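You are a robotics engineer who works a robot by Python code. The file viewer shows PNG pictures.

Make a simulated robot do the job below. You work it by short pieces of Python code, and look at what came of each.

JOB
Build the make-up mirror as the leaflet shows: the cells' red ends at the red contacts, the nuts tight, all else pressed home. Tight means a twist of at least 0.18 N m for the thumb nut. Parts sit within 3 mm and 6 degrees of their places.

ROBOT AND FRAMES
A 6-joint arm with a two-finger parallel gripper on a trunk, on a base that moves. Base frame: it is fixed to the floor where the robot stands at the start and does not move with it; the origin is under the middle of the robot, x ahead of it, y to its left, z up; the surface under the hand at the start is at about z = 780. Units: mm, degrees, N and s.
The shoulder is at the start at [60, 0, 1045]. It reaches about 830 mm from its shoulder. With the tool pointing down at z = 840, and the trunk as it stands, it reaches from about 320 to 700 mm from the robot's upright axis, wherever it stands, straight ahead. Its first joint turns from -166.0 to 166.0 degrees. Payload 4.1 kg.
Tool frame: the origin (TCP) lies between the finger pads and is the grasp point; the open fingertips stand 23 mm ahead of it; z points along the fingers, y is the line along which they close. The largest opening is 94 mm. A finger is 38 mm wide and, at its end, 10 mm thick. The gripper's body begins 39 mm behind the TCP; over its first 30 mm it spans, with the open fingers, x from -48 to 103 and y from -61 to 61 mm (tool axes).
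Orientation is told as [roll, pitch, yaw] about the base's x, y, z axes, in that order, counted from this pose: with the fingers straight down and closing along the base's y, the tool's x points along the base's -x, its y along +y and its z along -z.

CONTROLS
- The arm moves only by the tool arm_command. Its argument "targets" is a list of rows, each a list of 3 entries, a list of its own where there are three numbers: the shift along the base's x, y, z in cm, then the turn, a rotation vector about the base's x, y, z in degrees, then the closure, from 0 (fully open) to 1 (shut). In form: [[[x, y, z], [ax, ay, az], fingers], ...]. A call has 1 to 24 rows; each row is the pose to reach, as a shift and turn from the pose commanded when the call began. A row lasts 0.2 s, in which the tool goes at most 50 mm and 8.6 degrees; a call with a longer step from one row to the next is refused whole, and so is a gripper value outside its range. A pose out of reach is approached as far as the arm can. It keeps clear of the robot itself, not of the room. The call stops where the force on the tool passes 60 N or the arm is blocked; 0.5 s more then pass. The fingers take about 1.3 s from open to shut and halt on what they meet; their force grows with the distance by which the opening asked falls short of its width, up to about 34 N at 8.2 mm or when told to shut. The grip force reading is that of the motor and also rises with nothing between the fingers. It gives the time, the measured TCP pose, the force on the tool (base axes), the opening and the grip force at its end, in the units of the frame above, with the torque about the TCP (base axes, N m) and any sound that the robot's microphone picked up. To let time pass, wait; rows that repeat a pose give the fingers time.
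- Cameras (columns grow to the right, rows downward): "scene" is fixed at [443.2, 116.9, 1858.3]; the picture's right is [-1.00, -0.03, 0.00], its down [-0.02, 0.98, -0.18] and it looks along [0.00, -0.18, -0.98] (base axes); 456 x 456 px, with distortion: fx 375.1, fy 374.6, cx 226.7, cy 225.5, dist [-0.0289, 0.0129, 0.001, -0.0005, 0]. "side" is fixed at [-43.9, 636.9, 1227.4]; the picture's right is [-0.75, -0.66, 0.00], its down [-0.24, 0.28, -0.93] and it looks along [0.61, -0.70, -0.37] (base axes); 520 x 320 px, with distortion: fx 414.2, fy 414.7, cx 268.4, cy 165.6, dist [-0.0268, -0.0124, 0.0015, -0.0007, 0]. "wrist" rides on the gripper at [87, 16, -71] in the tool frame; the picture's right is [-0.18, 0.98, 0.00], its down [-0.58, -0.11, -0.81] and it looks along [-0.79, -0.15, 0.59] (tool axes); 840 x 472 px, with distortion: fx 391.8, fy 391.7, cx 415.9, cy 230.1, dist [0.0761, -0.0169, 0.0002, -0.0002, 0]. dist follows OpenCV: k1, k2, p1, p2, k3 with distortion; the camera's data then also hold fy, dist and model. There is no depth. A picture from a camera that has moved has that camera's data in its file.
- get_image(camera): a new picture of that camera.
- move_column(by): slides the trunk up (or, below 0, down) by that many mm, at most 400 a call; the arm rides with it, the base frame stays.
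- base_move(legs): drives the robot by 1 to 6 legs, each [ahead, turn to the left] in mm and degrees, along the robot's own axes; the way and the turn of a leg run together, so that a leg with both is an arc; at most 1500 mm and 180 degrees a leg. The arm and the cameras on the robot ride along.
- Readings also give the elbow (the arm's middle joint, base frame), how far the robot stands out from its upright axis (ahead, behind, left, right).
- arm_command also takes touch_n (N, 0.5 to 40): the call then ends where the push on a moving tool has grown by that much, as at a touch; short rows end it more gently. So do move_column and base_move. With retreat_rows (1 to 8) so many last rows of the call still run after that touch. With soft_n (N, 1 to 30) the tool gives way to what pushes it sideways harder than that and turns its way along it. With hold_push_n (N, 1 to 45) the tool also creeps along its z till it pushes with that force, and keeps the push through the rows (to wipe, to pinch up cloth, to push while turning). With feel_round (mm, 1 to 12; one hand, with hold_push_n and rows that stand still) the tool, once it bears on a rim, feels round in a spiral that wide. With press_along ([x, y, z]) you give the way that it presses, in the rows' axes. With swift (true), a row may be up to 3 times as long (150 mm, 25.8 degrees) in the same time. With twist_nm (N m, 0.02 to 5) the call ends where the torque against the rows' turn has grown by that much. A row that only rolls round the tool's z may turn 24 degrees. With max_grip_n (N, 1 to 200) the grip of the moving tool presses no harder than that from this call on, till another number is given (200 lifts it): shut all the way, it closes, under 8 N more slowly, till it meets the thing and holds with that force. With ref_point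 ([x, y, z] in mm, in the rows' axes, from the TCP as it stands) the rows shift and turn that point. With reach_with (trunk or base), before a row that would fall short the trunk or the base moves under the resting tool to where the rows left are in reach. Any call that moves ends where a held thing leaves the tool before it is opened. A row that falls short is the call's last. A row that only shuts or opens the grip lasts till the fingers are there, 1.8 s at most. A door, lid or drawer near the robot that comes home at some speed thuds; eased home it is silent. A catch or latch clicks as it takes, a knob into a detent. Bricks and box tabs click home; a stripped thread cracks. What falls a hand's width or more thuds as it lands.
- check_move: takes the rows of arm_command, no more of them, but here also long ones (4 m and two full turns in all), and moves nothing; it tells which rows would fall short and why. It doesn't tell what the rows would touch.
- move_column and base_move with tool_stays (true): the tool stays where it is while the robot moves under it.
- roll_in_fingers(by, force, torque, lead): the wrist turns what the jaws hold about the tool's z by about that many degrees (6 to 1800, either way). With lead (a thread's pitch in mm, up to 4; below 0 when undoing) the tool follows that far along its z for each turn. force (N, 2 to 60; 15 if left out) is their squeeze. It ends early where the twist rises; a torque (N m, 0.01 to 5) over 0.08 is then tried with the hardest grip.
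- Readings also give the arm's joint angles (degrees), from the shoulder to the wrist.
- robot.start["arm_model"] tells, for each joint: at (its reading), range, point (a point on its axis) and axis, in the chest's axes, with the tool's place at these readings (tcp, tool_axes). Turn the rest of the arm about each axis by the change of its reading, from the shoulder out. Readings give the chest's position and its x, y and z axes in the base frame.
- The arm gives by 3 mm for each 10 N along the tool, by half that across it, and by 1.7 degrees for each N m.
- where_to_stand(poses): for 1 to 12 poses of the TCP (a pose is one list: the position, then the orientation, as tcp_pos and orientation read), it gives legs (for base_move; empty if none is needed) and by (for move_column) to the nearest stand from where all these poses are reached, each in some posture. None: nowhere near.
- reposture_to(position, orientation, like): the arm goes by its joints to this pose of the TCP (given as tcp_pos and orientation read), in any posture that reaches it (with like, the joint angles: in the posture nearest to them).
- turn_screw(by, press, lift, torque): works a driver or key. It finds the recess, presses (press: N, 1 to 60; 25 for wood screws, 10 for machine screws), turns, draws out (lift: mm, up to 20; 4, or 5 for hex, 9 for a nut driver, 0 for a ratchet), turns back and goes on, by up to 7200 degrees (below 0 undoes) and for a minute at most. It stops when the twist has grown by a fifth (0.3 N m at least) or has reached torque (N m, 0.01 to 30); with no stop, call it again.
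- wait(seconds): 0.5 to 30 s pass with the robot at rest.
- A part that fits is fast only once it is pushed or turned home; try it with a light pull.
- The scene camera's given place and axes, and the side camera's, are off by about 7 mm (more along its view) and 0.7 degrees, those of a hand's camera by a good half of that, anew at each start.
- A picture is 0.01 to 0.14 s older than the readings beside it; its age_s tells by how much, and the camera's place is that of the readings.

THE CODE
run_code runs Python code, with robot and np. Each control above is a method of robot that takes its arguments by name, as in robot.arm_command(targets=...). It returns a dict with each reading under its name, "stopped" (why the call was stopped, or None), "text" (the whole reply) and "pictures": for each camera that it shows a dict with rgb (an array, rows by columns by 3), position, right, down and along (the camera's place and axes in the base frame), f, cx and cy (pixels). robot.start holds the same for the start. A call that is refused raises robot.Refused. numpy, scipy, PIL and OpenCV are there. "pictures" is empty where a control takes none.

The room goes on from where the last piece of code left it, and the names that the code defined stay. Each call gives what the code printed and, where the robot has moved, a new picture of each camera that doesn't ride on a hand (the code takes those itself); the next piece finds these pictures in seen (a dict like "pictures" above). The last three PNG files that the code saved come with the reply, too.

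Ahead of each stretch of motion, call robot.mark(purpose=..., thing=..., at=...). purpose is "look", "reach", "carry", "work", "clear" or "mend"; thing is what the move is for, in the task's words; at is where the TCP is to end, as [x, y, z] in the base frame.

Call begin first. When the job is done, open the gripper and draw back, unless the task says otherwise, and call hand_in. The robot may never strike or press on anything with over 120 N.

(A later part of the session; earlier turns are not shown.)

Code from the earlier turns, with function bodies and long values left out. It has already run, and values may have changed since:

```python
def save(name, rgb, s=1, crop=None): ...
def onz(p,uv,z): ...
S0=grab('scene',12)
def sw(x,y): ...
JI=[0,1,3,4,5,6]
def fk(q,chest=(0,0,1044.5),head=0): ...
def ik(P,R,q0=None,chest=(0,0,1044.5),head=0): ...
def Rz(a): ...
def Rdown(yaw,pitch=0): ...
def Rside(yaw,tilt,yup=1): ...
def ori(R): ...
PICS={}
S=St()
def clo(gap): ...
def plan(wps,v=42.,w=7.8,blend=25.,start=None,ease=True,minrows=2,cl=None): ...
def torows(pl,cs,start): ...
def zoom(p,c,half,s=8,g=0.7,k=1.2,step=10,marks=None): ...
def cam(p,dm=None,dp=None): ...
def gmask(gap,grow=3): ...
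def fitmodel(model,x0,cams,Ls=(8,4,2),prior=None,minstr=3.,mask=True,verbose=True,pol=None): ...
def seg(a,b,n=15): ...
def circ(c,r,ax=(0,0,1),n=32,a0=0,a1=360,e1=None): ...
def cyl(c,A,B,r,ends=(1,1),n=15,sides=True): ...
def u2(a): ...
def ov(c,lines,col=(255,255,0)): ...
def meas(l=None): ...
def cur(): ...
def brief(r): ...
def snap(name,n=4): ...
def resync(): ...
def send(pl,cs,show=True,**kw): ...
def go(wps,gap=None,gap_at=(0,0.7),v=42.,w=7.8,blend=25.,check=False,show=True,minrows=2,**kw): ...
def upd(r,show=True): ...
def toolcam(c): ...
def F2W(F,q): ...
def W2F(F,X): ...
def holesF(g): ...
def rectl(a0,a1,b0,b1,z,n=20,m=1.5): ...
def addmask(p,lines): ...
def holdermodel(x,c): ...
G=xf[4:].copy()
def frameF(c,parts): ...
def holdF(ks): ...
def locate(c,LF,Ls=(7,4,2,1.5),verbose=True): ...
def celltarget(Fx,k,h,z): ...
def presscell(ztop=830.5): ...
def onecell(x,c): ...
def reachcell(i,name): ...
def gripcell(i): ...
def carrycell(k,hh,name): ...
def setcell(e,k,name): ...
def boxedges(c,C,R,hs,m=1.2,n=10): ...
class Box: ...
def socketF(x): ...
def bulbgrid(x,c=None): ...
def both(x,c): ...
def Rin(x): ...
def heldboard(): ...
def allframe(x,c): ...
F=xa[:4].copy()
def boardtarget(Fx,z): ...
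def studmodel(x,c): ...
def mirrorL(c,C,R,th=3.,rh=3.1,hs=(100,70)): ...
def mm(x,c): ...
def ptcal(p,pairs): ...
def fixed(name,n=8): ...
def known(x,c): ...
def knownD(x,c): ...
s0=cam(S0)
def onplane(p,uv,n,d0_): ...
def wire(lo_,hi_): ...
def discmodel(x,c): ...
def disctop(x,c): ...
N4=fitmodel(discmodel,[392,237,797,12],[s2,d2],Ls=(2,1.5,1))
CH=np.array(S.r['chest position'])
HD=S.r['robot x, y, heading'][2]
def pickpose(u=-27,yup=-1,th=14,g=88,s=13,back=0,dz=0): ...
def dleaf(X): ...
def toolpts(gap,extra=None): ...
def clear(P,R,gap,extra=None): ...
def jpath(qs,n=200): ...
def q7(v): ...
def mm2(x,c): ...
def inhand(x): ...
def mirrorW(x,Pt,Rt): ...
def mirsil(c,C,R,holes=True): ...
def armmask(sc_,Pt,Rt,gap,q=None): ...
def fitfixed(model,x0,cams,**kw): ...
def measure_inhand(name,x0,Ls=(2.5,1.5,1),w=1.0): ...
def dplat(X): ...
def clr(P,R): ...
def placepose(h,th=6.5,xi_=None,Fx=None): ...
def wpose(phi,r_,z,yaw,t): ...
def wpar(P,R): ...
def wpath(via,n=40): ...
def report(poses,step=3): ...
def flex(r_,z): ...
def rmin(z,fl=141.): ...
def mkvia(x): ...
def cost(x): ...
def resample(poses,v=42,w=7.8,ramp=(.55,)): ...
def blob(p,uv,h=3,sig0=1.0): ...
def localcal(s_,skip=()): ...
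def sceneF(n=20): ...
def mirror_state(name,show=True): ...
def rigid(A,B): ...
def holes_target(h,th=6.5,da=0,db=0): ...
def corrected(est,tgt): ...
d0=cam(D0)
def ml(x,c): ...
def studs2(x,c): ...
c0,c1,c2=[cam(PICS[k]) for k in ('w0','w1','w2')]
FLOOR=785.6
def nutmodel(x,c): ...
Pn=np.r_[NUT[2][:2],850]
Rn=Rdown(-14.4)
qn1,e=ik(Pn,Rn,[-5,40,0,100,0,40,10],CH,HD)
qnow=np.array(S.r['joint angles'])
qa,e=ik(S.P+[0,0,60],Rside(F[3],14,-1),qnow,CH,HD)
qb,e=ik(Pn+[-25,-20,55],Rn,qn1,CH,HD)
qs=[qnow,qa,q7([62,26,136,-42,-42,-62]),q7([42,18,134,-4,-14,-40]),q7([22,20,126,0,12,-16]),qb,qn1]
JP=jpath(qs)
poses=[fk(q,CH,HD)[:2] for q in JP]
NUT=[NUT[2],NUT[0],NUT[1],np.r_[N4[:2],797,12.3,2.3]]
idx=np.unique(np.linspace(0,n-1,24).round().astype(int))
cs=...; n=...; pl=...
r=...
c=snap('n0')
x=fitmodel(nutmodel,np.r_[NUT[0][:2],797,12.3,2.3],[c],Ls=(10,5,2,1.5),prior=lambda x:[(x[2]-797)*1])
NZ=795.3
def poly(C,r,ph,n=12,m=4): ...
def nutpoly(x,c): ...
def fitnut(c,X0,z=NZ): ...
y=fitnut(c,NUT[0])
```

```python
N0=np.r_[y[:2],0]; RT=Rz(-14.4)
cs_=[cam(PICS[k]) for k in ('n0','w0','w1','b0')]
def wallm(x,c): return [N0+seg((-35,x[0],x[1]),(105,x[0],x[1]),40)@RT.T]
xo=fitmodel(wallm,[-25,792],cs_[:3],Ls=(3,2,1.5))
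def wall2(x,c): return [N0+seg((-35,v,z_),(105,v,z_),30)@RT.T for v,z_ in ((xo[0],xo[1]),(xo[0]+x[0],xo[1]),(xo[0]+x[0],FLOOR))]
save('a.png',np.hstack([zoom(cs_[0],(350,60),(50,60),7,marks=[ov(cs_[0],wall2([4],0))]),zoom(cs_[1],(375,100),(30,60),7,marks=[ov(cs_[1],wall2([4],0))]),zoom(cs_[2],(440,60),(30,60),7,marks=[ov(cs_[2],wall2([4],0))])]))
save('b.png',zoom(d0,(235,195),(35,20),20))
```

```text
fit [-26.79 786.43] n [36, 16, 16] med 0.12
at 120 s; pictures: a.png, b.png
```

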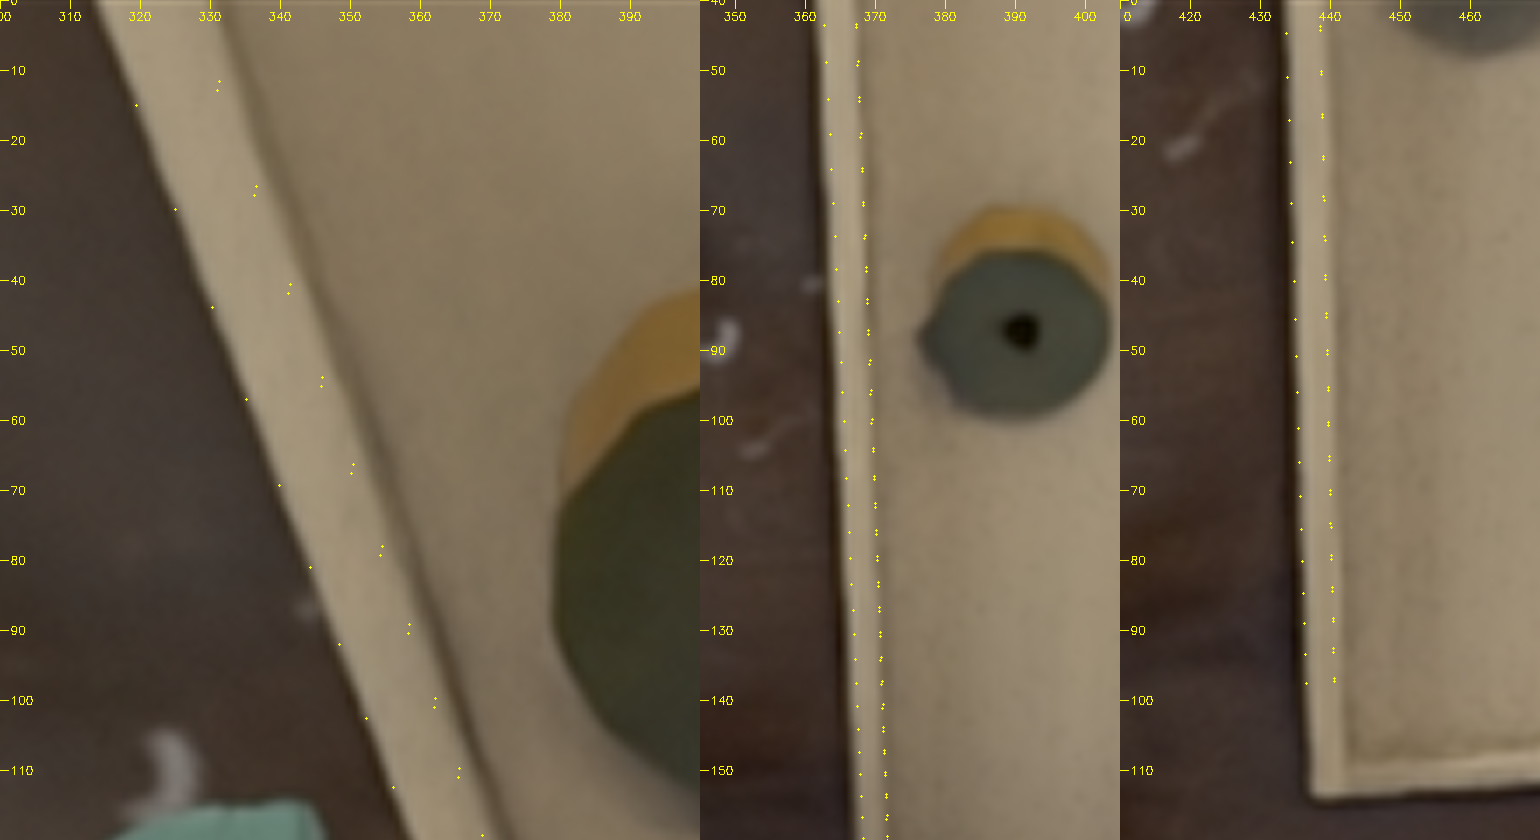

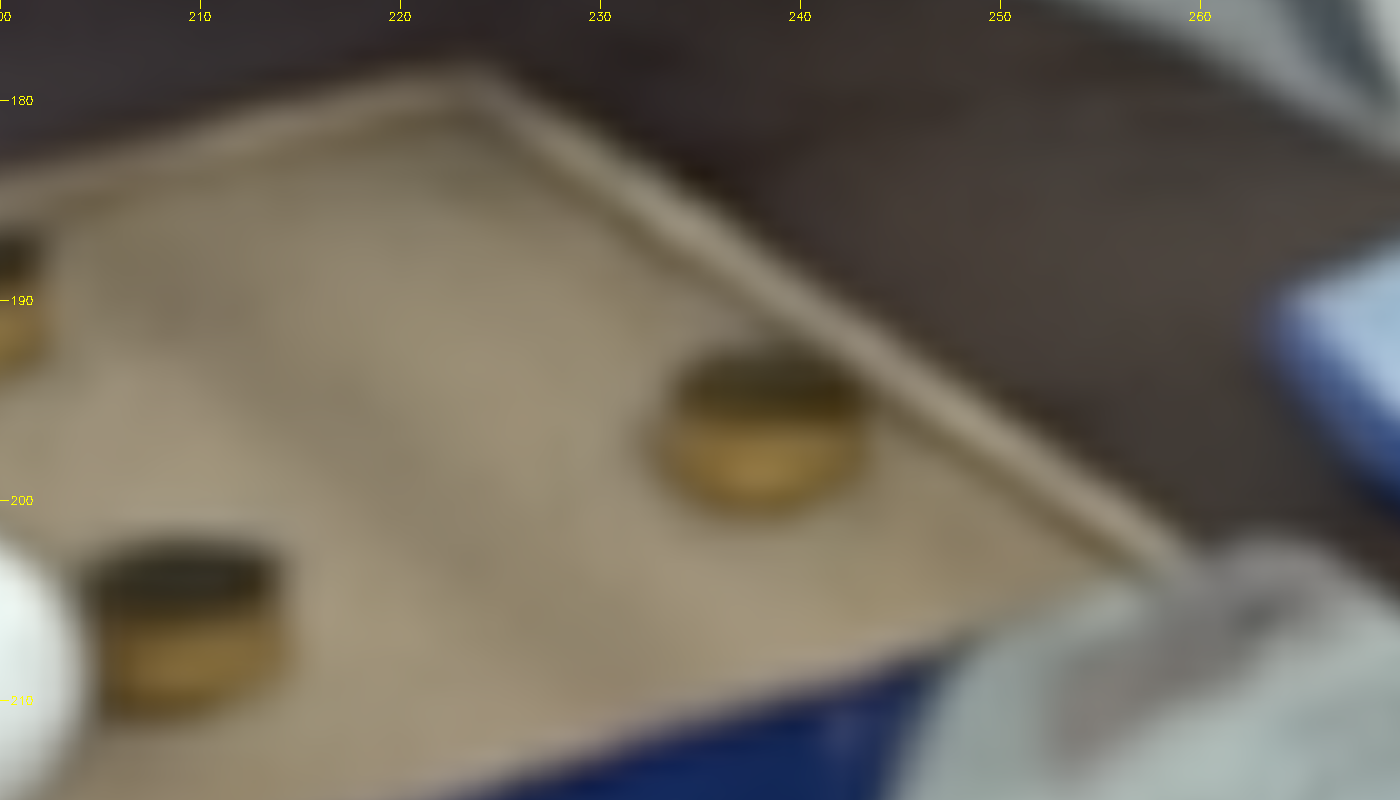

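```python
xo=fitmodel(wallm,[-26,788],cs_[:3]+[d0],Ls=(2,1.5,1))
Rn=Rdown(-4.03); P=np.array([y[0]-0.8,y[1]-0.3,813.0])
r=go([(P+[0,0,14],Rn),(P,Rn)],v=10,blend=4,gap=32,touch_n=3)
c=snap('n0b'); print(c['Pt'],S.P)
y2=fitnut(c,y); print('nut in tool',(c['Rt'].T@(np.r_[y2[:2],NZ]-c['Pt'])).round(2))
save('a.png',zoom(c,(410,140),(120,100),4,step=20,marks=[ov(c,nutpoly([y2[0],y2[1],NZ,y2[2],y2[3]],c))]))
```

```text
fit [-26.63 786.94] n [28, 0, 19, 0] med 0.08
t=122.4 P=[603.7   7.6 813.5] o=[-0.1  0.1 -3.8] F=[0.9, 0.3, 1.0] T=[-0.03, -0.03, -0.01] gap=32.1 gf=0.0
   >> ["stopped in row 5: the force on the tool changed by as much as was asked; the commanded pose now lies on the row's line, as far along as the tool got"]
[603.67931873   7.09893896 813.68666136] [603.71155234   7.60941935 813.52494526]
nut [604.09   6.74  13.13  24.58] med 0.13 [37]
nut in tool [-0.47 -0.3  18.39]
at 122 s; pictures: scene, side, a.png
```

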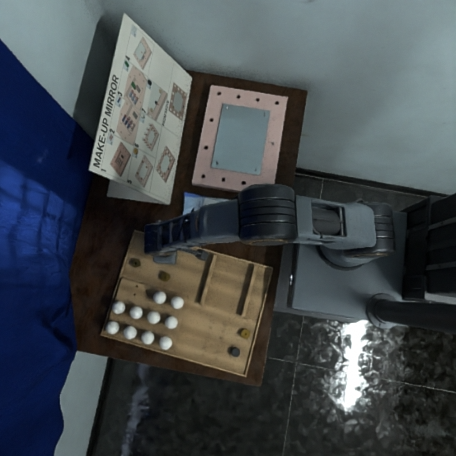

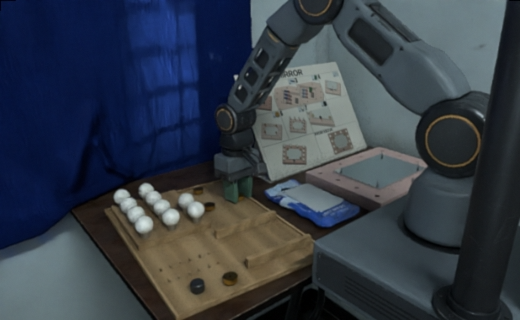

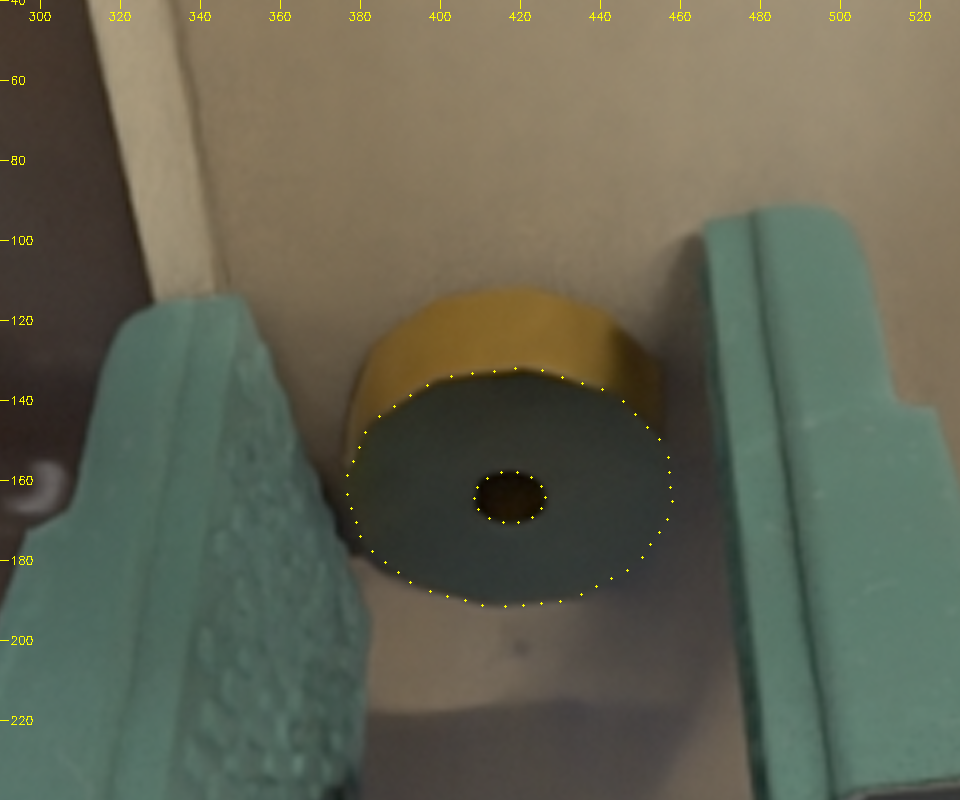

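```python
NZ=796.0
P=np.array([S.P[0]-0.3,S.P[1]-0.8,813.9]); 
send([(P,Rn,0),(P,Rn,0)],[clo(30),1.0],max_grip_n=20)
def heldnut(name,z=17.8):
    c=cam(PICS[name]); t=toolcam(c); t['mask']=gmask(c['gap'],1)
    m=lambda x,c_:[circ(x[:3],2.8,n=20)]+[l for l in poly(x[:3],13,0,m=5)]
    x=fitmodel(m,[0,0,z],[t],Ls=(8,4,2,1.5),prior=lambda x:[(x[2]-z)*3]); heldnut.lines=m(x,t); heldnut.t=t
    addmask(PICS[name],[circ(x[:3],13.3),circ(x[:3]+[0,0,10.3],13.3)]); return x
c=snap('n0c'); hn=heldnut('n0c',c['Pt'][2]-NZ)
STUD={'FL':(58,88.5),'FR':(58,-88.5),'NL':(-58,88.5),'NR':(-58,-88.5)}
def carrynut(key,yaw,hn,name,via=None):
    R=Rdown(yaw); T=F2W(F,[*STUD[key],0])-R@np.r_[hn[:2],0]; T[2]=824.5+5+hn[2]+10
    robot.mark(purpose='carry',thing=name,at=[T[0],T[1],T[2]-6])
    P0=S.P.copy()
    wp=[(P0+[0,0,55],S.R)]+(via or [])+[(T+[0,0,32],R),(T+[0,0,10],R)]
    P1,R1=wp[-1]; pl=plan(wp,v=42,blend=22); pl+=[(T+[0,0,3.5],R,1),(T,R,1)]
    send(pl,[S.c]*len(pl))
    return T
T=carrynut('FL',-9,hn,'first thumb nut')
c=snap('n0d'); hn=heldnut('n0d',hn[2])
save('a.png',zoom(cam(PICS['n0d']),(420,140),(400,140),2,step=40,g=.6,marks=[ov(heldnut.t,heldnut.lines)]))
```

```text
t=123.9 P=[603.5   6.1 813.9] o=[-0.1 -0.3 -4.3] F=[-0.4, -0.3, 0.1] T=[-0.02, -0.01, 0.02] gap=23.2 gf=20.0
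fit [ 0.   -0.31 17.86] n [39] med 0.24
t=126.8 P=[ 477.6 -250.6  857. ] o=[ 0.1 -0.2 -9.2] F=[0.2, -0.5, -1.4] T=[-0.01, 0.01, 0.0] gap=23.0 gf=19.6
fit [ 0.03 -0.29 17.82] n [34] med 0.14
at 127 s; pictures: scene, side, a.png
```

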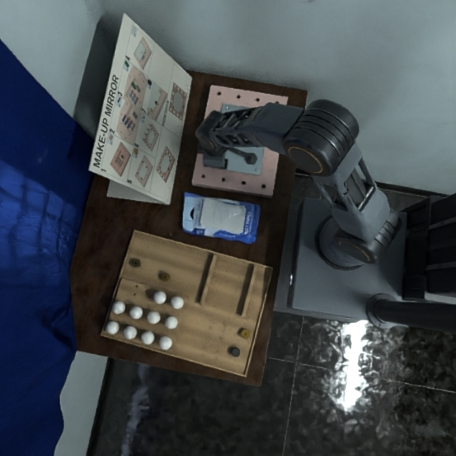

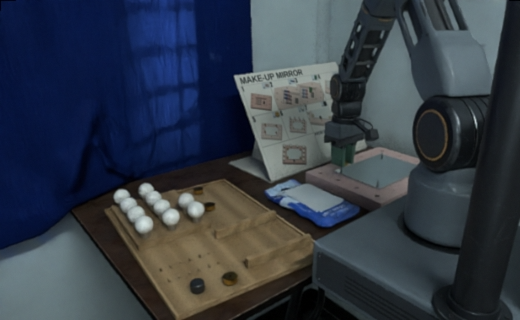

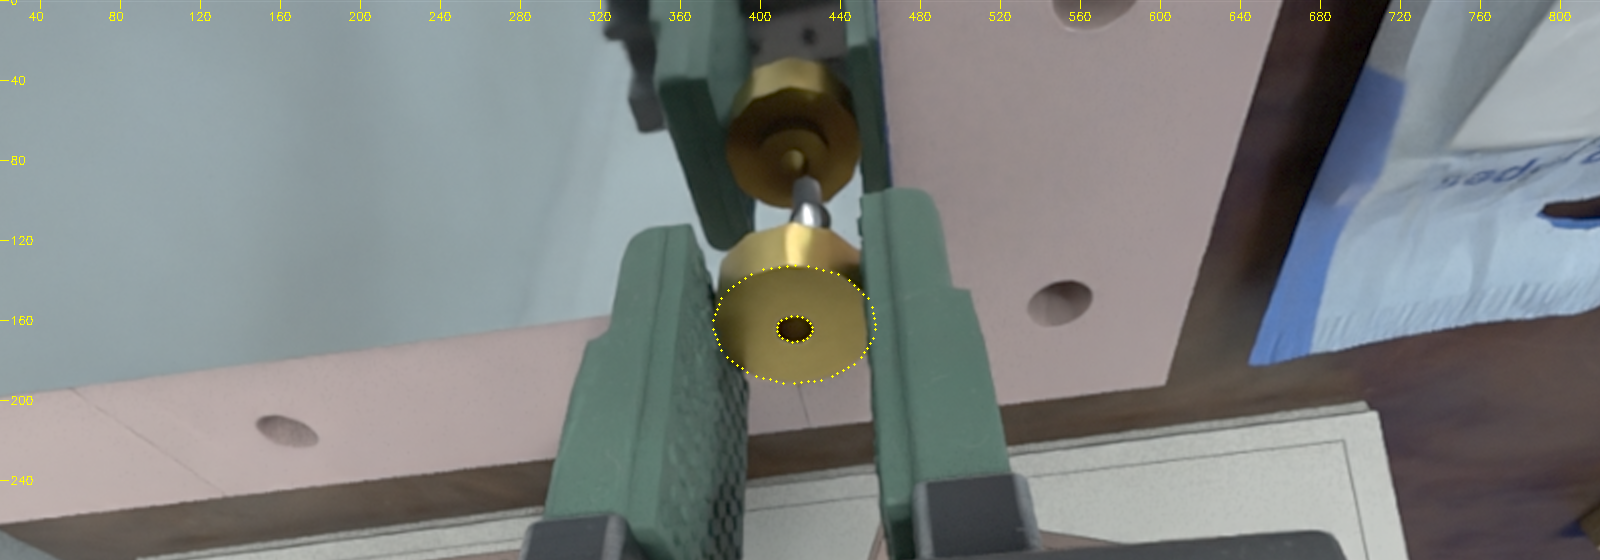

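```python
def frameL(c,skip=()):
    return [circ(q,6.2,n=20) for i,q in enumerate(holesF(G)) if i not in skip]+rectl(-120,120,-160,160,0,40)
def nutalign(name,key,hn,show=True):
    c=cam(PICS[name]); Fx=locate(c,frameL(c)); Sx=F2W(Fx,[*STUD[key],0])
    # the stud and its mirror image
    sm=lambda x,c_:cyl(c_,[x[0],x[1],Fx[2]-5],[x[0],x[1],Fx[2]+13],2.4,ends=(0,0),n=16)
    xs_=fitmodel(sm,Sx[:2],[c],Ls=(4,2.5),prior=lambda x:(x-Sx[:2])*[1.5,1.5],minstr=2)
    N=c['Pt']+c['Rt']@(hn+[0,0,8])
    # the nut's mirror image: its bore and hub
    zb=2*(Fx[2]+4)-(c['Pt'][2]-hn[2]-10)
    nm=lambda x,c_:[circ([x[0],x[1],zb],2.8,n=14)]
    e=Sx[:2]-N[:2]; print('frame says',e.round(2),'stud says',(xs_-N[:2]).round(2),'cmd-meas',(S.P-c['Pt']).round(2),ori(c['Rt']).round(2))
    if show: save('a.png',zoom(c,(418,85),(60,60),8,g=.6,marks=[ov(c,sm(Sx[:2],c),(255,0,0)),ov(c,sm(xs_,c),(0,255,0)),ov(c,nm(N[:2],c)+[circ([N[0],N[1],zb],6.5,n=24)])]))
    return e,xs_-N[:2]
e1,e2=nutalign('n0d','FL',hn)
```

```text
fit [ 4.0681e+02 -3.2806e+02  8.0935e+02 -8.9300e+00  3.0000e-02 -4.0000e-02] n [79] med 0.11
fit [ 477.87 -249.28] n [5] med 0.31
frame says [0.64 1.69] stud says [0.68 2.05] cmd-meas [-0.03  0.87  0.34] [ 0.09 -0.14 -9.28]
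at 127 s; pictures: a.png
```

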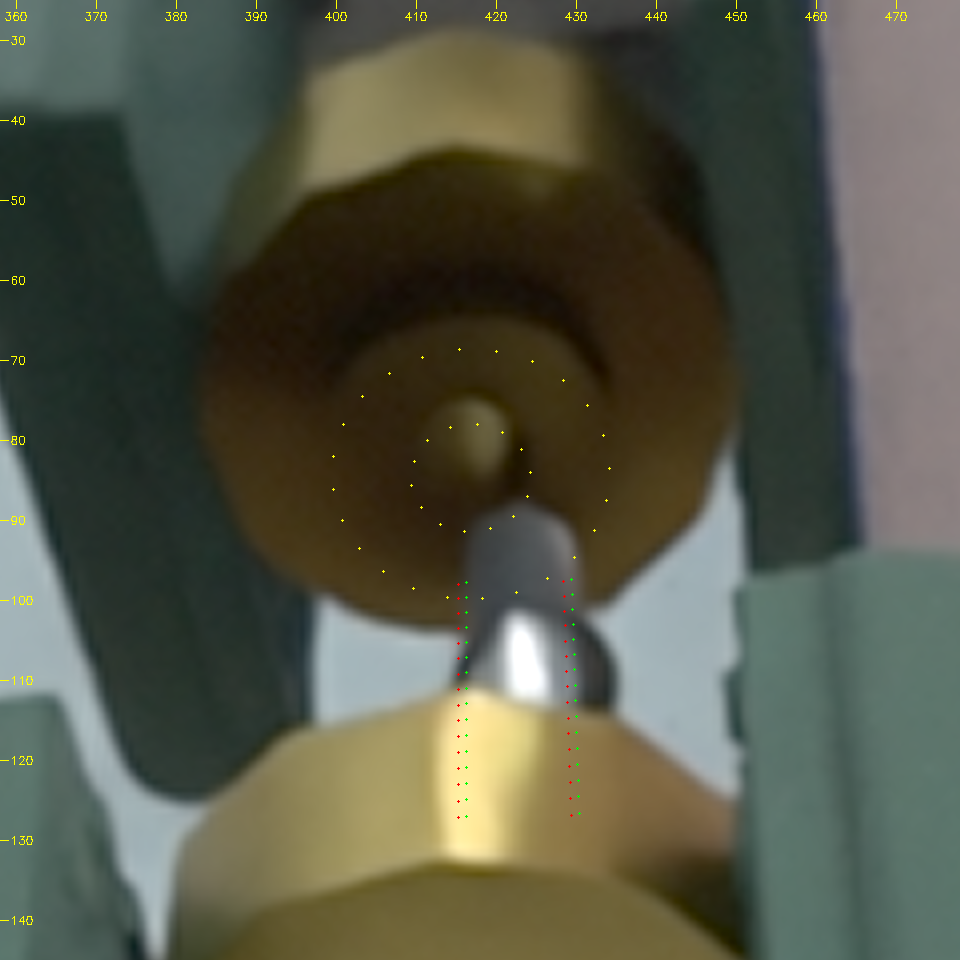

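```python
c=cam(PICS['n0d']); c['mask']=gmask(c['gap'],1); Fx=locate(c,frameL(c)); zm=Fx[2]+4
def refl(L,zm): return [l*[1,1,-1]+[0,0,2*zm] for l in L]
def nutboth(x,c_):
    X,Y,zt,hp,hh,rh,ph=x[:7]; top=[X,Y,zt]
    pl_=poly(top,13,ph); pb=poly([X,Y,zt-hp],13,ph)
    near=[i for i in range(12) if (pl_[i].mean(0)[:2]-[X,Y])@(c_['position'][:2]-[X,Y])>13*60*.7]
    L=pl_+[circ(top,2.8,n=14)]+[pb[i] for i in near]
    far=[i for i in range(12) if i not in near]
    e1=(c_['position']-top)*[1,1,0]
    L+=refl([pl_[i] for i in near]+[pb[i] for i in near]+[circ([X,Y,zt-hh],rh,n=16,a0=-80,a1=80,e1=e1),circ([X,Y,zt-hp],rh,n=12,a0=-60,a1=60,e1=e1)],zm)
    return L
N=c['Pt']+c['Rt']@hn
best=None
for ph in (-9,6):
    x=fitmodel(nutboth,[N[0],N[1],N[2]+.5,8.5,11,6.5,ph],[c],Ls=(5,3,2,1.5),minstr=1.5)
    if best is None or fitmodel.med<best[0]: best=(fitmodel.med,x)
x=best[1]; print('in tool',(c['Rt'].T@(x[:3]-c['Pt'])).round(2))
Sx=F2W(Fx,[58,88.5,0])
tip=refl([circ([Sx[0]+.1,Sx[1]+.3,Fx[2]+14.5],1.8,n=16)],zm)
save('a.png',zoom(c,(418,110),(60,90),6,g=.6,marks=[ov(c,nutboth(x,c)),ov(c,tip+[circ([Sx[0],Sx[1],zm],3.3,n=20)],(255,0,0))]))
print((Sx-x[:3]).round(2))
```

```text
fit [ 4.0681e+02 -3.2806e+02  8.0935e+02 -8.9300e+00  3.0000e-02 -4.0000e-02] n [79] med 0.11
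Traceback (most recent call last):
  File "code76", line 16, in <module>
    x=fitmodel(nutboth,[N[0],N[1],N[2]+.5,8.5,11,6.5,ph],[c],Ls=(5,3,2,1.5),minstr=1.5)
  File "code10", line 75, in fitmodel
    s=least_squares(f,x,loss='cauchy',f_scale=max(L/4,0.5)); x=s.x
  File "code10", line 73, in f
    r=[((np.concatenate(pts(x,c))-e)*n).sum(1)[ok] for c,(ok,e,n) in zip(cams,obs)]
         ~~~~~~~~~~~~~~~~~~~~~~~~^~
ValueError: operands could not be broadcast together with shapes (126,2) (138,2)
at 127 s; pictures: none, as the robot has not moved
```

```python
def mkboth(c,N,ph0,zm):
    e1=(c['position']-N)*[1,1,0]; e1/=np.linalg.norm(e1)
    near=[i for i in range(12) if u2(ph0+30*(i+1))@e1>0.45]
    def m(x,c_):
        X,Y,zt,hp,hh,rh,ph=x[:7]; top=[X,Y,zt]; pl_=poly(top,13,ph); pb=poly([X,Y,zt-hp],13,ph)
        return pl_+[circ(top,2.8,n=14)]+[pb[i] for i in near]+refl([pl_[i] for i in near]+[pb[i] for i in near]+[circ([X,Y,zt-hh],rh,n=16,a0=-80,a1=80,e1=e1),circ([X,Y,zt-hp],rh,n=12,a0=-60,a1=60,e1=e1)],zm)
    return m
best=None
for ph in (-9,6):
    m=mkboth(c,N,ph,zm); x=fitmodel(m,[N[0],N[1],N[2]+.5,8.5,11,6.5,ph],[c],Ls=(5,3,2,1.5),minstr=1.5)
    if best is None or fitmodel.med<best[0]: best=(fitmodel.med,x,m)
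_,x,m=best; print('in tool',(c['Rt'].T@(x[:3]-c['Pt'])).round(2))
Sx=F2W(Fx,[58,88.5,0])
tip=refl([circ([Sx[0]+.1,Sx[1]+.3,Fx[2]+14.5],1.8,n=16)],zm)
save('a.png',zoom(c,(418,110),(60,90),6,g=.6,marks=[ov(c,m(x,c)),ov(c,tip+[circ([Sx[0],Sx[1],zm],3.3,n=20)],(255,0,0))]))
print((Sx-x[:3]).round(2))
```

```text
fit [ 475.79 -250.82  840.78    8.99    9.91    5.64   -3.48] n [57] med 0.16
fit [ 475.8  -250.87  840.8     8.99    9.5     5.5    -1.16] n [57] med 0.25
in tool [ 1.48 -0.   16.25]
[  2.05   1.18 -31.42]
at 127 s; pictures: a.png
```

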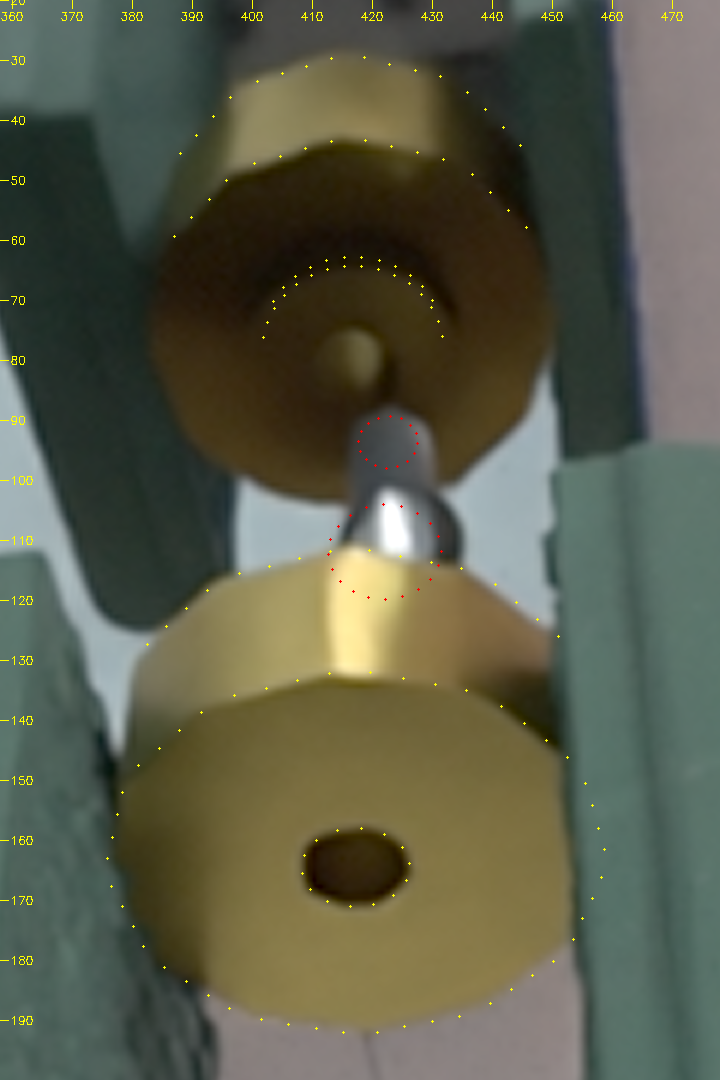

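```python
hn=np.array([1.5,-0.1,16.3]); NZ=797.6
P=S.P+[2.0,1.0,0]; R=S.R; z=lambda v: np.array([P[0],P[1],v])
zs=[856.5,855,853.8,852.8,851.8,850.8,849.8,848.8,847.8,846.8,845.8]
r=send([(z(v),R,0) for v in zs],[1.0]*len(zs),touch_n=3.5)
if r['stopped']: S.P=z(meas()[0][2]); S.R=R
c=snap('n0e'); print(c['Pt'],S.P)
Fx=locate(c,frameL(c)); print('stud - nut',(F2W(Fx,[58,88.5,14.5])-(c['Pt']+c['Rt']@(hn+[0,0,12]))).round(2))
save('a.png',zoom(c,(418,110),(70,90),6,g=.6))
```

```text
t=129.8 P=[ 479.3 -248.8  845.8] o=[ 0.2 -0.2 -9.3] F=[-0.1, 1.7, -0.1] T=[0.03, -0.01, -0.02] gap=23.0 gf=19.8
   >> ["stopped in row 11: the force on the tool changed by as much as was asked; the commanded pose now lies on the row's line, as far along as the tool got"]
[ 479.27262392 -248.95409126  845.78094152] [ 479.1787597  -249.2063102   845.77347396]
fit [ 4.0668e+02 -3.2751e+02  8.0941e+02 -8.8700e+00  2.0000e-02  0.0000e+00] n [75] med 0.09
stud - nut [-0.25 -0.26  6.43]
at 130 s; pictures: scene, side, a.png
```

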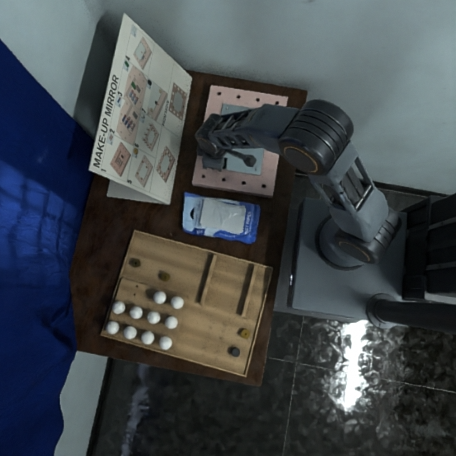

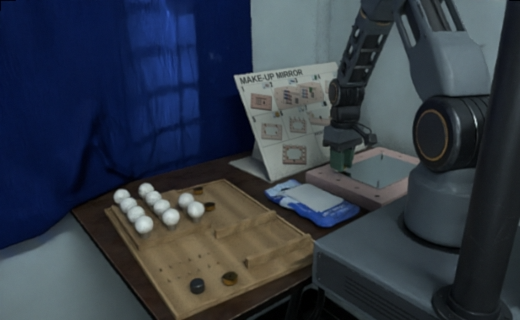

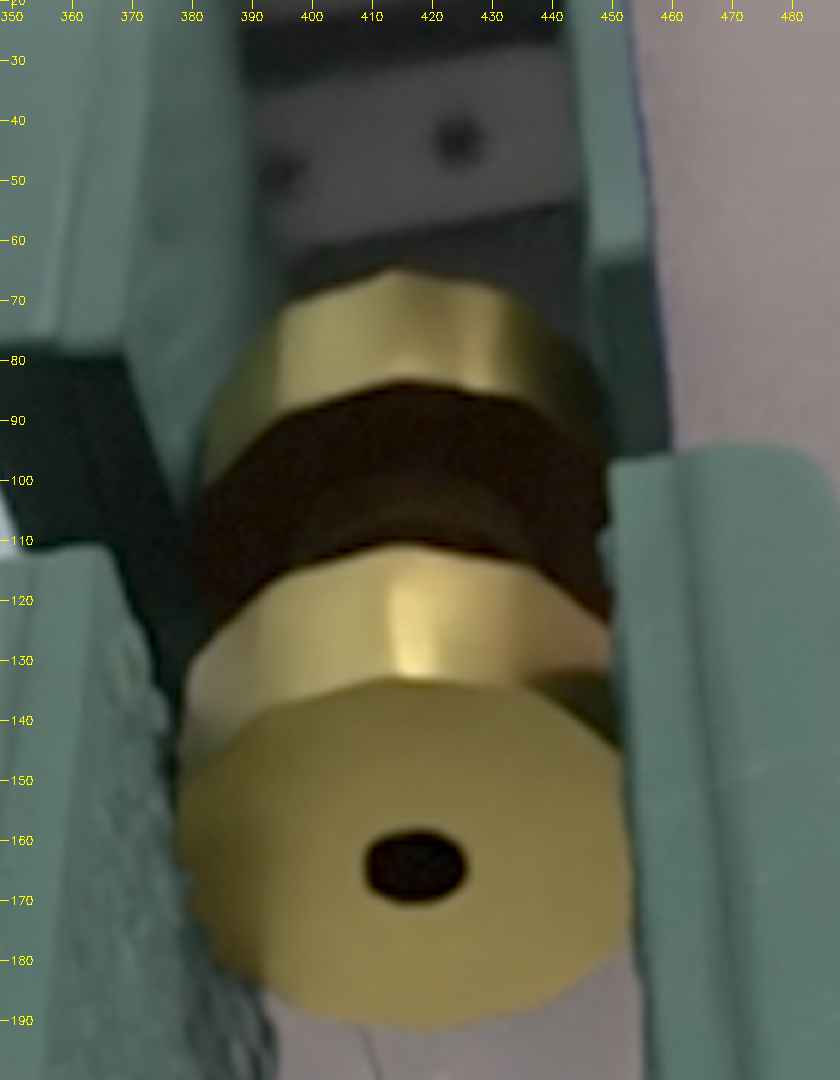

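```python
robot.mark(purpose='work',thing='first thumb nut',at=[S.P[0],S.P[1],842])
print(S.r['joint angles'])
ref=S.R@np.r_[hn[:2],0]
def turnrows(n,step): return [[[0,0,0],[0,0,-step*(i+1)],1.0] for i in range(n)]
P0,R0_=cur()
try:
    r=upd(robot.arm_command(targets=turnrows(9,20),ref_point=[float(v) for v in ref],hold_push_n=4,twist_nm=0.2))
except robot.Refused as ex_:
    print('refused',ex_); r=None
if r:
    resync(); print(r['joint angles'])
    c=snap('n0f'); print(c['Pt']); hn2=heldnut('n0f',16.3)
    Fx=locate(c,frameL(c)); print('stud - nut',(F2W(Fx,[58,88.5,14.5])-(c['Pt']+c['Rt']@(hn+[0,0,12]))).round(2))
    save('a.png',zoom(c,(420,140),(400,140),2,step=40,g=.6,marks=[ov(c,locate.lines)]))
```

```text
[26.2, 34.1, 0.0, 112.2, 0.4, 33.6, -25.3]
t=132.0 P=[ 475.4 -248.1  845.3] o=[ 1.000e-01 -4.000e-01  1.708e+02] F=[-2.7, 4.6, 3.8] T=[0.04, 0.01, 0.01] gap=23.0 gf=19.7
[26.3, 33.9, 0.0, 112.7, -0.3, 33.7, 155.2]
[ 475.77205781 -248.88714046  845.64847735]
fit [ 1.43 -0.1  16.38] n [34] med 0.22
fit [ 406.38 -328.35  810.12   -8.88   -0.     -0.  ] n [39] med 0.07
stud - nut [ 0.28 -0.84  7.28]
at 132 s; pictures: scene, side, a.png
```

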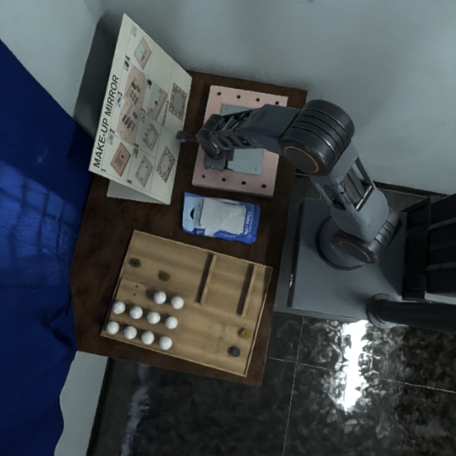

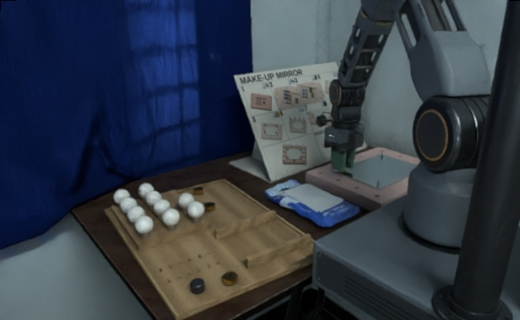

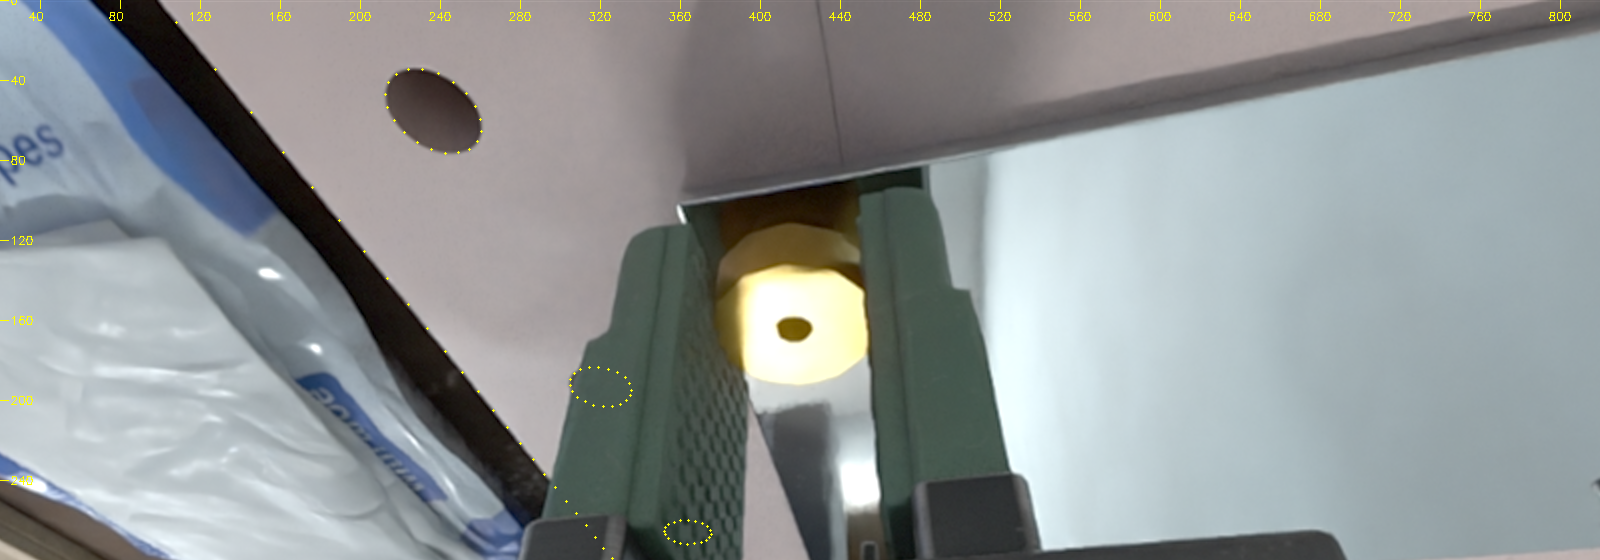

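```python
ctr=P0+ref; S.R=Rz(-180)@R0_; S.P=np.r_[(ctr-S.R@np.r_[hn[:2],0])[:2],844.0]
ctr=ctr+[-0.35,0.6,0]
def rollrows(P,deg,gap,step=23.):
    """rows that shift to P in the first row, then only roll about the tool's z"""
    n=int(np.ceil(abs(deg)/step)); d=[float(v) for v in (np.array(P)-S.P)/10]
    return [[d,[0,0,0],clo(gap)]]+[[d,[0,0,deg*(i+1)/n],clo(gap)] for i in range(n)]
Pc=np.r_[ctr[:2],845.0]
rows=[[[0,0,0.1],[0,0,0],clo(34)]]+rollrows(Pc,180,34)
r=upd(robot.arm_command(targets=rows)); S.P=Pc; S.R=R0_; S.c=clo(34)
r=upd(robot.roll_in_fingers(by=720,force=15,torque=0.25,lead=1.0)); print(r['joint angles'])
c=snap('n0g'); print(c['Pt']); hn2=heldnut('n0g',16.3)
save('a.png',zoom(c,(418,110),(90,100),5,g=.6))
```

```text
t=134.4 P=[ 477.3 -249.2  844.5] o=[-0.  -0.  -9.1] F=[1.0, 0.4, 0.1] T=[0.01, 0.02, -0.03] gap=34.0 gf=0.0
t=182.3 P=[ 476.4 -248.5  841.7] o=[ 0.3 -0.2 -9.7] F=[0.8, 0.0, 0.7] T=[0.0, 0.02, -0.01] gap=36.4 gf=0.2
   >> ['mean force: [-0.23, -0.23, -0.11]', 'fingers rolled: 720.0', 'strokes: 6']
[26.5, 34.4, 0.0, 112.7, 0.8, 32.9, -25.4]
[ 476.35001915 -248.64997165  841.77549696]
fit [-2.3  -0.23 15.69] n [49] med 0.20
at 182 s; pictures: scene, side, a.png
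```

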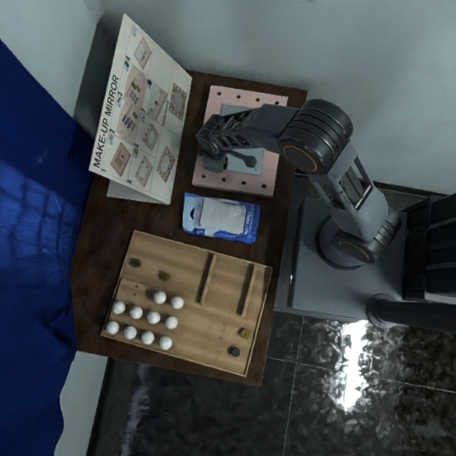

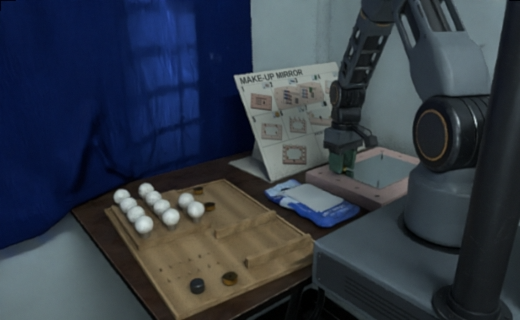

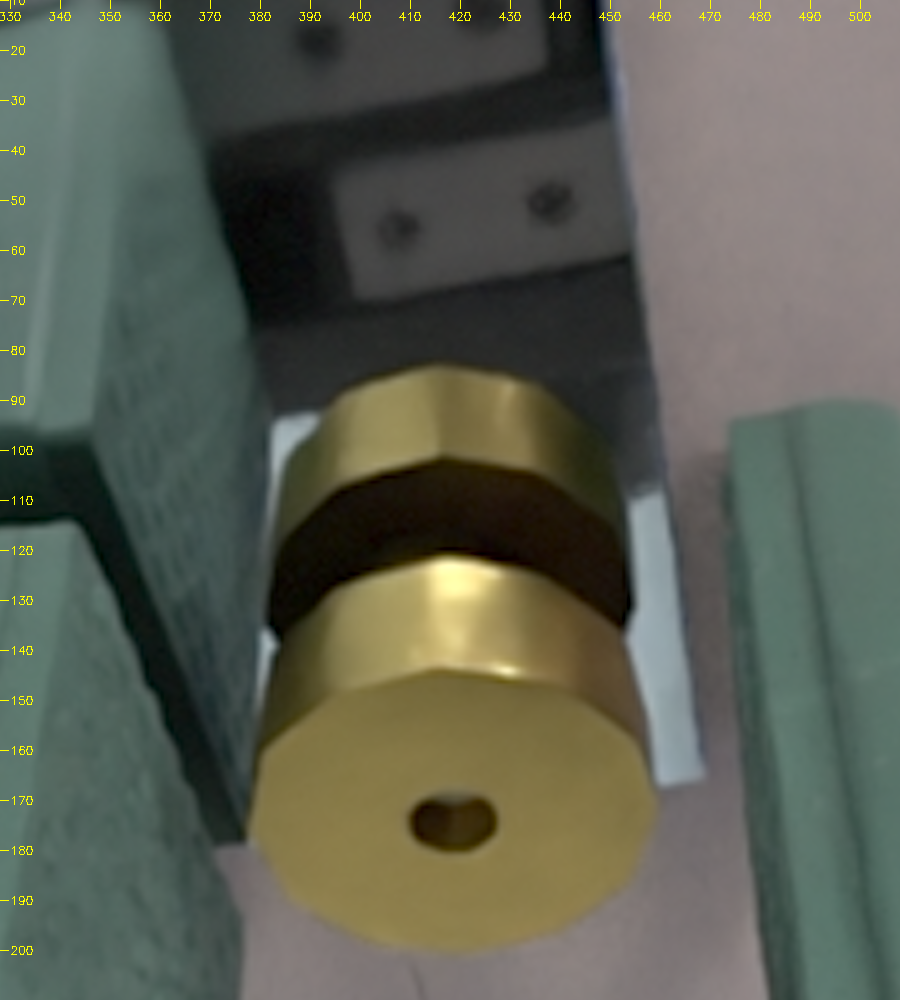

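```python
def nutstate(name,key,zt0,show=True,Fx=None):
    c=cam(PICS[name]); c['mask']=gmask(c['gap'],2)
    if Fx is None: Fx=locate(c,frameL(c),verbose=False)
    zm=Fx[2]+4; Sx=F2W(Fx,[*STUD[key],0]); N=np.r_[Sx[:2],zm+zt0]; e1=(c['position']-N)*[1,1,0]; e1/=np.linalg.norm(e1); best=None
    for ph0 in (0,10,20):
        near=[i for i in range(12) if u2(ph0+30*(i+1))@e1>0.45]
        def m(x,c_,near=near):
            X,Y,zt,ph=x; pl_=poly([X,Y,zm+zt],12.9,ph); pb=poly([X,Y,zm+zt-9],12.9,ph)
            return pl_+[circ([X,Y,zm+zt],2.8,n=14)]+[pb[i] for i in near]+(refl([pl_[i] for i in near]+[pb[i] for i in near],zm) if key_refl(key,e1) else [])
        x=fitmodel(m,[N[0],N[1],zt0,ph0],[c],Ls=(6,3,2,1.5),minstr=1.5,verbose=False,prior=lambda x:(x[:2]-N[:2])*.5)
        if best is None or fitmodel.med<best[0]: best=(fitmodel.med,x,m)
    _,x,m=best; it=c['Rt'].T@(np.r_[x[:2],zm+x[2]]-c['Pt'])
    print('nut top over mirror %.2f phase %.1f med %.2f'%(x[2],x[3]%30,best[0]),'nut-stud',(x[:2]-Sx[:2]).round(2),'in tool',it.round(2),'stud-tcp',(Sx[:2]-c['Pt'][:2]).round(2))
    if show: save('a.png',zoom(c,(418,135),(70,80),6,g=.6,marks=[ov(c,m(x,c))]))
    return x,Sx,c
def key_refl(key,e1):
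    d=Rz(-F[3])@e1; a,b=STUD[key]; q=np.array([a,b])+d[:2]*28
    return abs(q[0])<73 and abs(q[1])<103
x,Sx,c=nutstate('n0e','FL',16,False)
x,Sx,c=nutstate('n0g','FL',13.8)
```

```text
nut top over mirror 16.06 phase 28.9 med 0.13 nut-stud [0.32 0.42] in tool [ 1.57 -0.02 16.23] stud-tcp [-1.81 -0.15]
nut top over mirror 14.03 phase 27.4 med 0.20 nut-stud [0.3 0.4] in tool [-8.40e-01  1.00e-02  1.43e+01] stud-tcp [ 0.6  -0.46]
at 182 s; pictures: a.png
```

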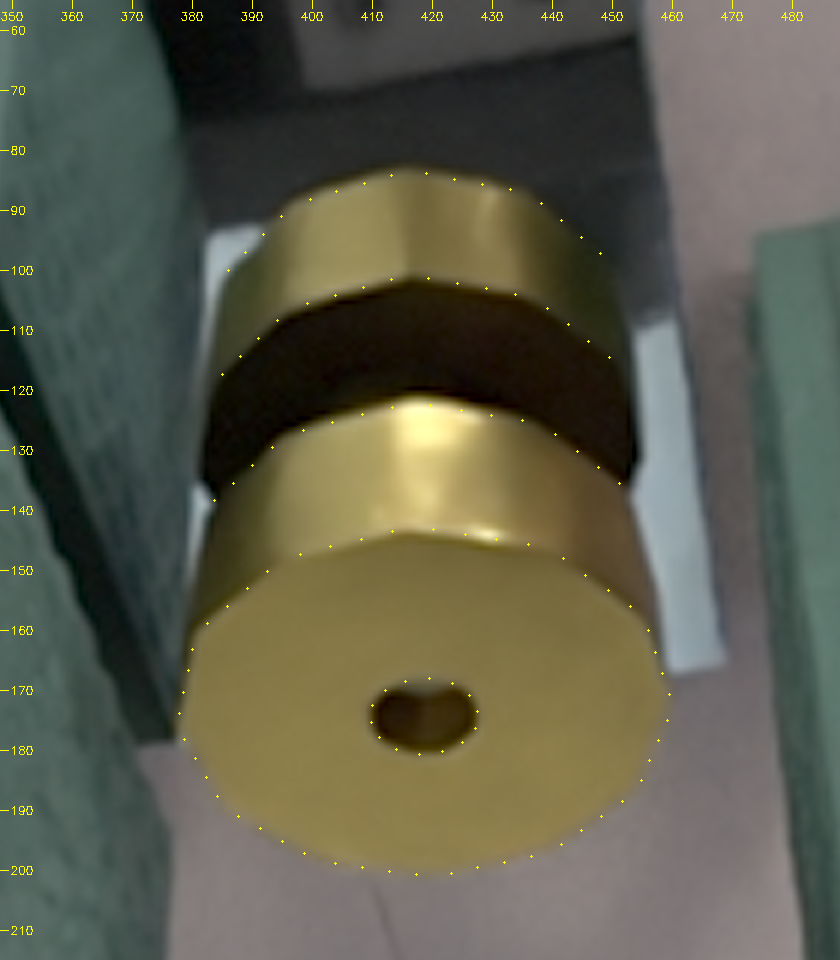

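```python
resync(); S.c=clo(36.4)
send([(S.P+[0.8,-0.1,1.3],Rdown(-9.5),0)],[clo(34)])
r=upd(robot.roll_in_fingers(by=1200,force=15,torque=0.25,lead=0.8)); print(r['text'][-400:])
resync(); S.c=clo(r['finger_gap'])
c=snap('n0h'); x,Sx,c=nutstate('n0h','FL',12)
```

```text
t=183.1 P=[ 477.9 -248.8  842.8] o=[-0.2 -0.3 -9.7] F=[0.0, 0.1, 0.3] T=[0.02, -0.01, 0.05] gap=39.2 gf=0.2
t=243.1 P=[ 477.  -248.1  841. ] o=[   0.3   -0.3 -108.7] F=[-0.2, -0.7, 0.7] T=[0.01, 0.0, 0.04] gap=37.0 gf=0.1
   >> ['mean force: [0.07, -0.01, 0.07]', 'fingers rolled: 639.0', 'strokes: 8', 'stopped: the twist at the wrist rose to the torque asked for']
4.4, 0.0, 112.9, -0.4, 32.3, 74.9]
elbow: [297.8, -130.0, 1279.7]
trunk travel left (down, up): [-475.0, 115.0]
robot x, y, heading: [70.1, -2.7, -8.0]
stands out: [492.0, 264.0, 268.0, 268.0]
chest position: [70.7, -2.9, 1044.4]
chest axes: [[0.9902, -0.1394, 0.0], [0.1394, 0.9902, 0.0], [0.0, 0.0, 1.0]]
fingers rolled: 639.0
strokes: 8
stopped: the twist at the wrist rose to the torque asked for
nut top over mirror 12.32 phase 20.3 med 0.10 nut-stud [-0.19  0.04] in tool [-1.49 -0.05 15.06] stud-tcp [-0.28 -1.54]
at 243 s; pictures: scene, side, a.png
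```

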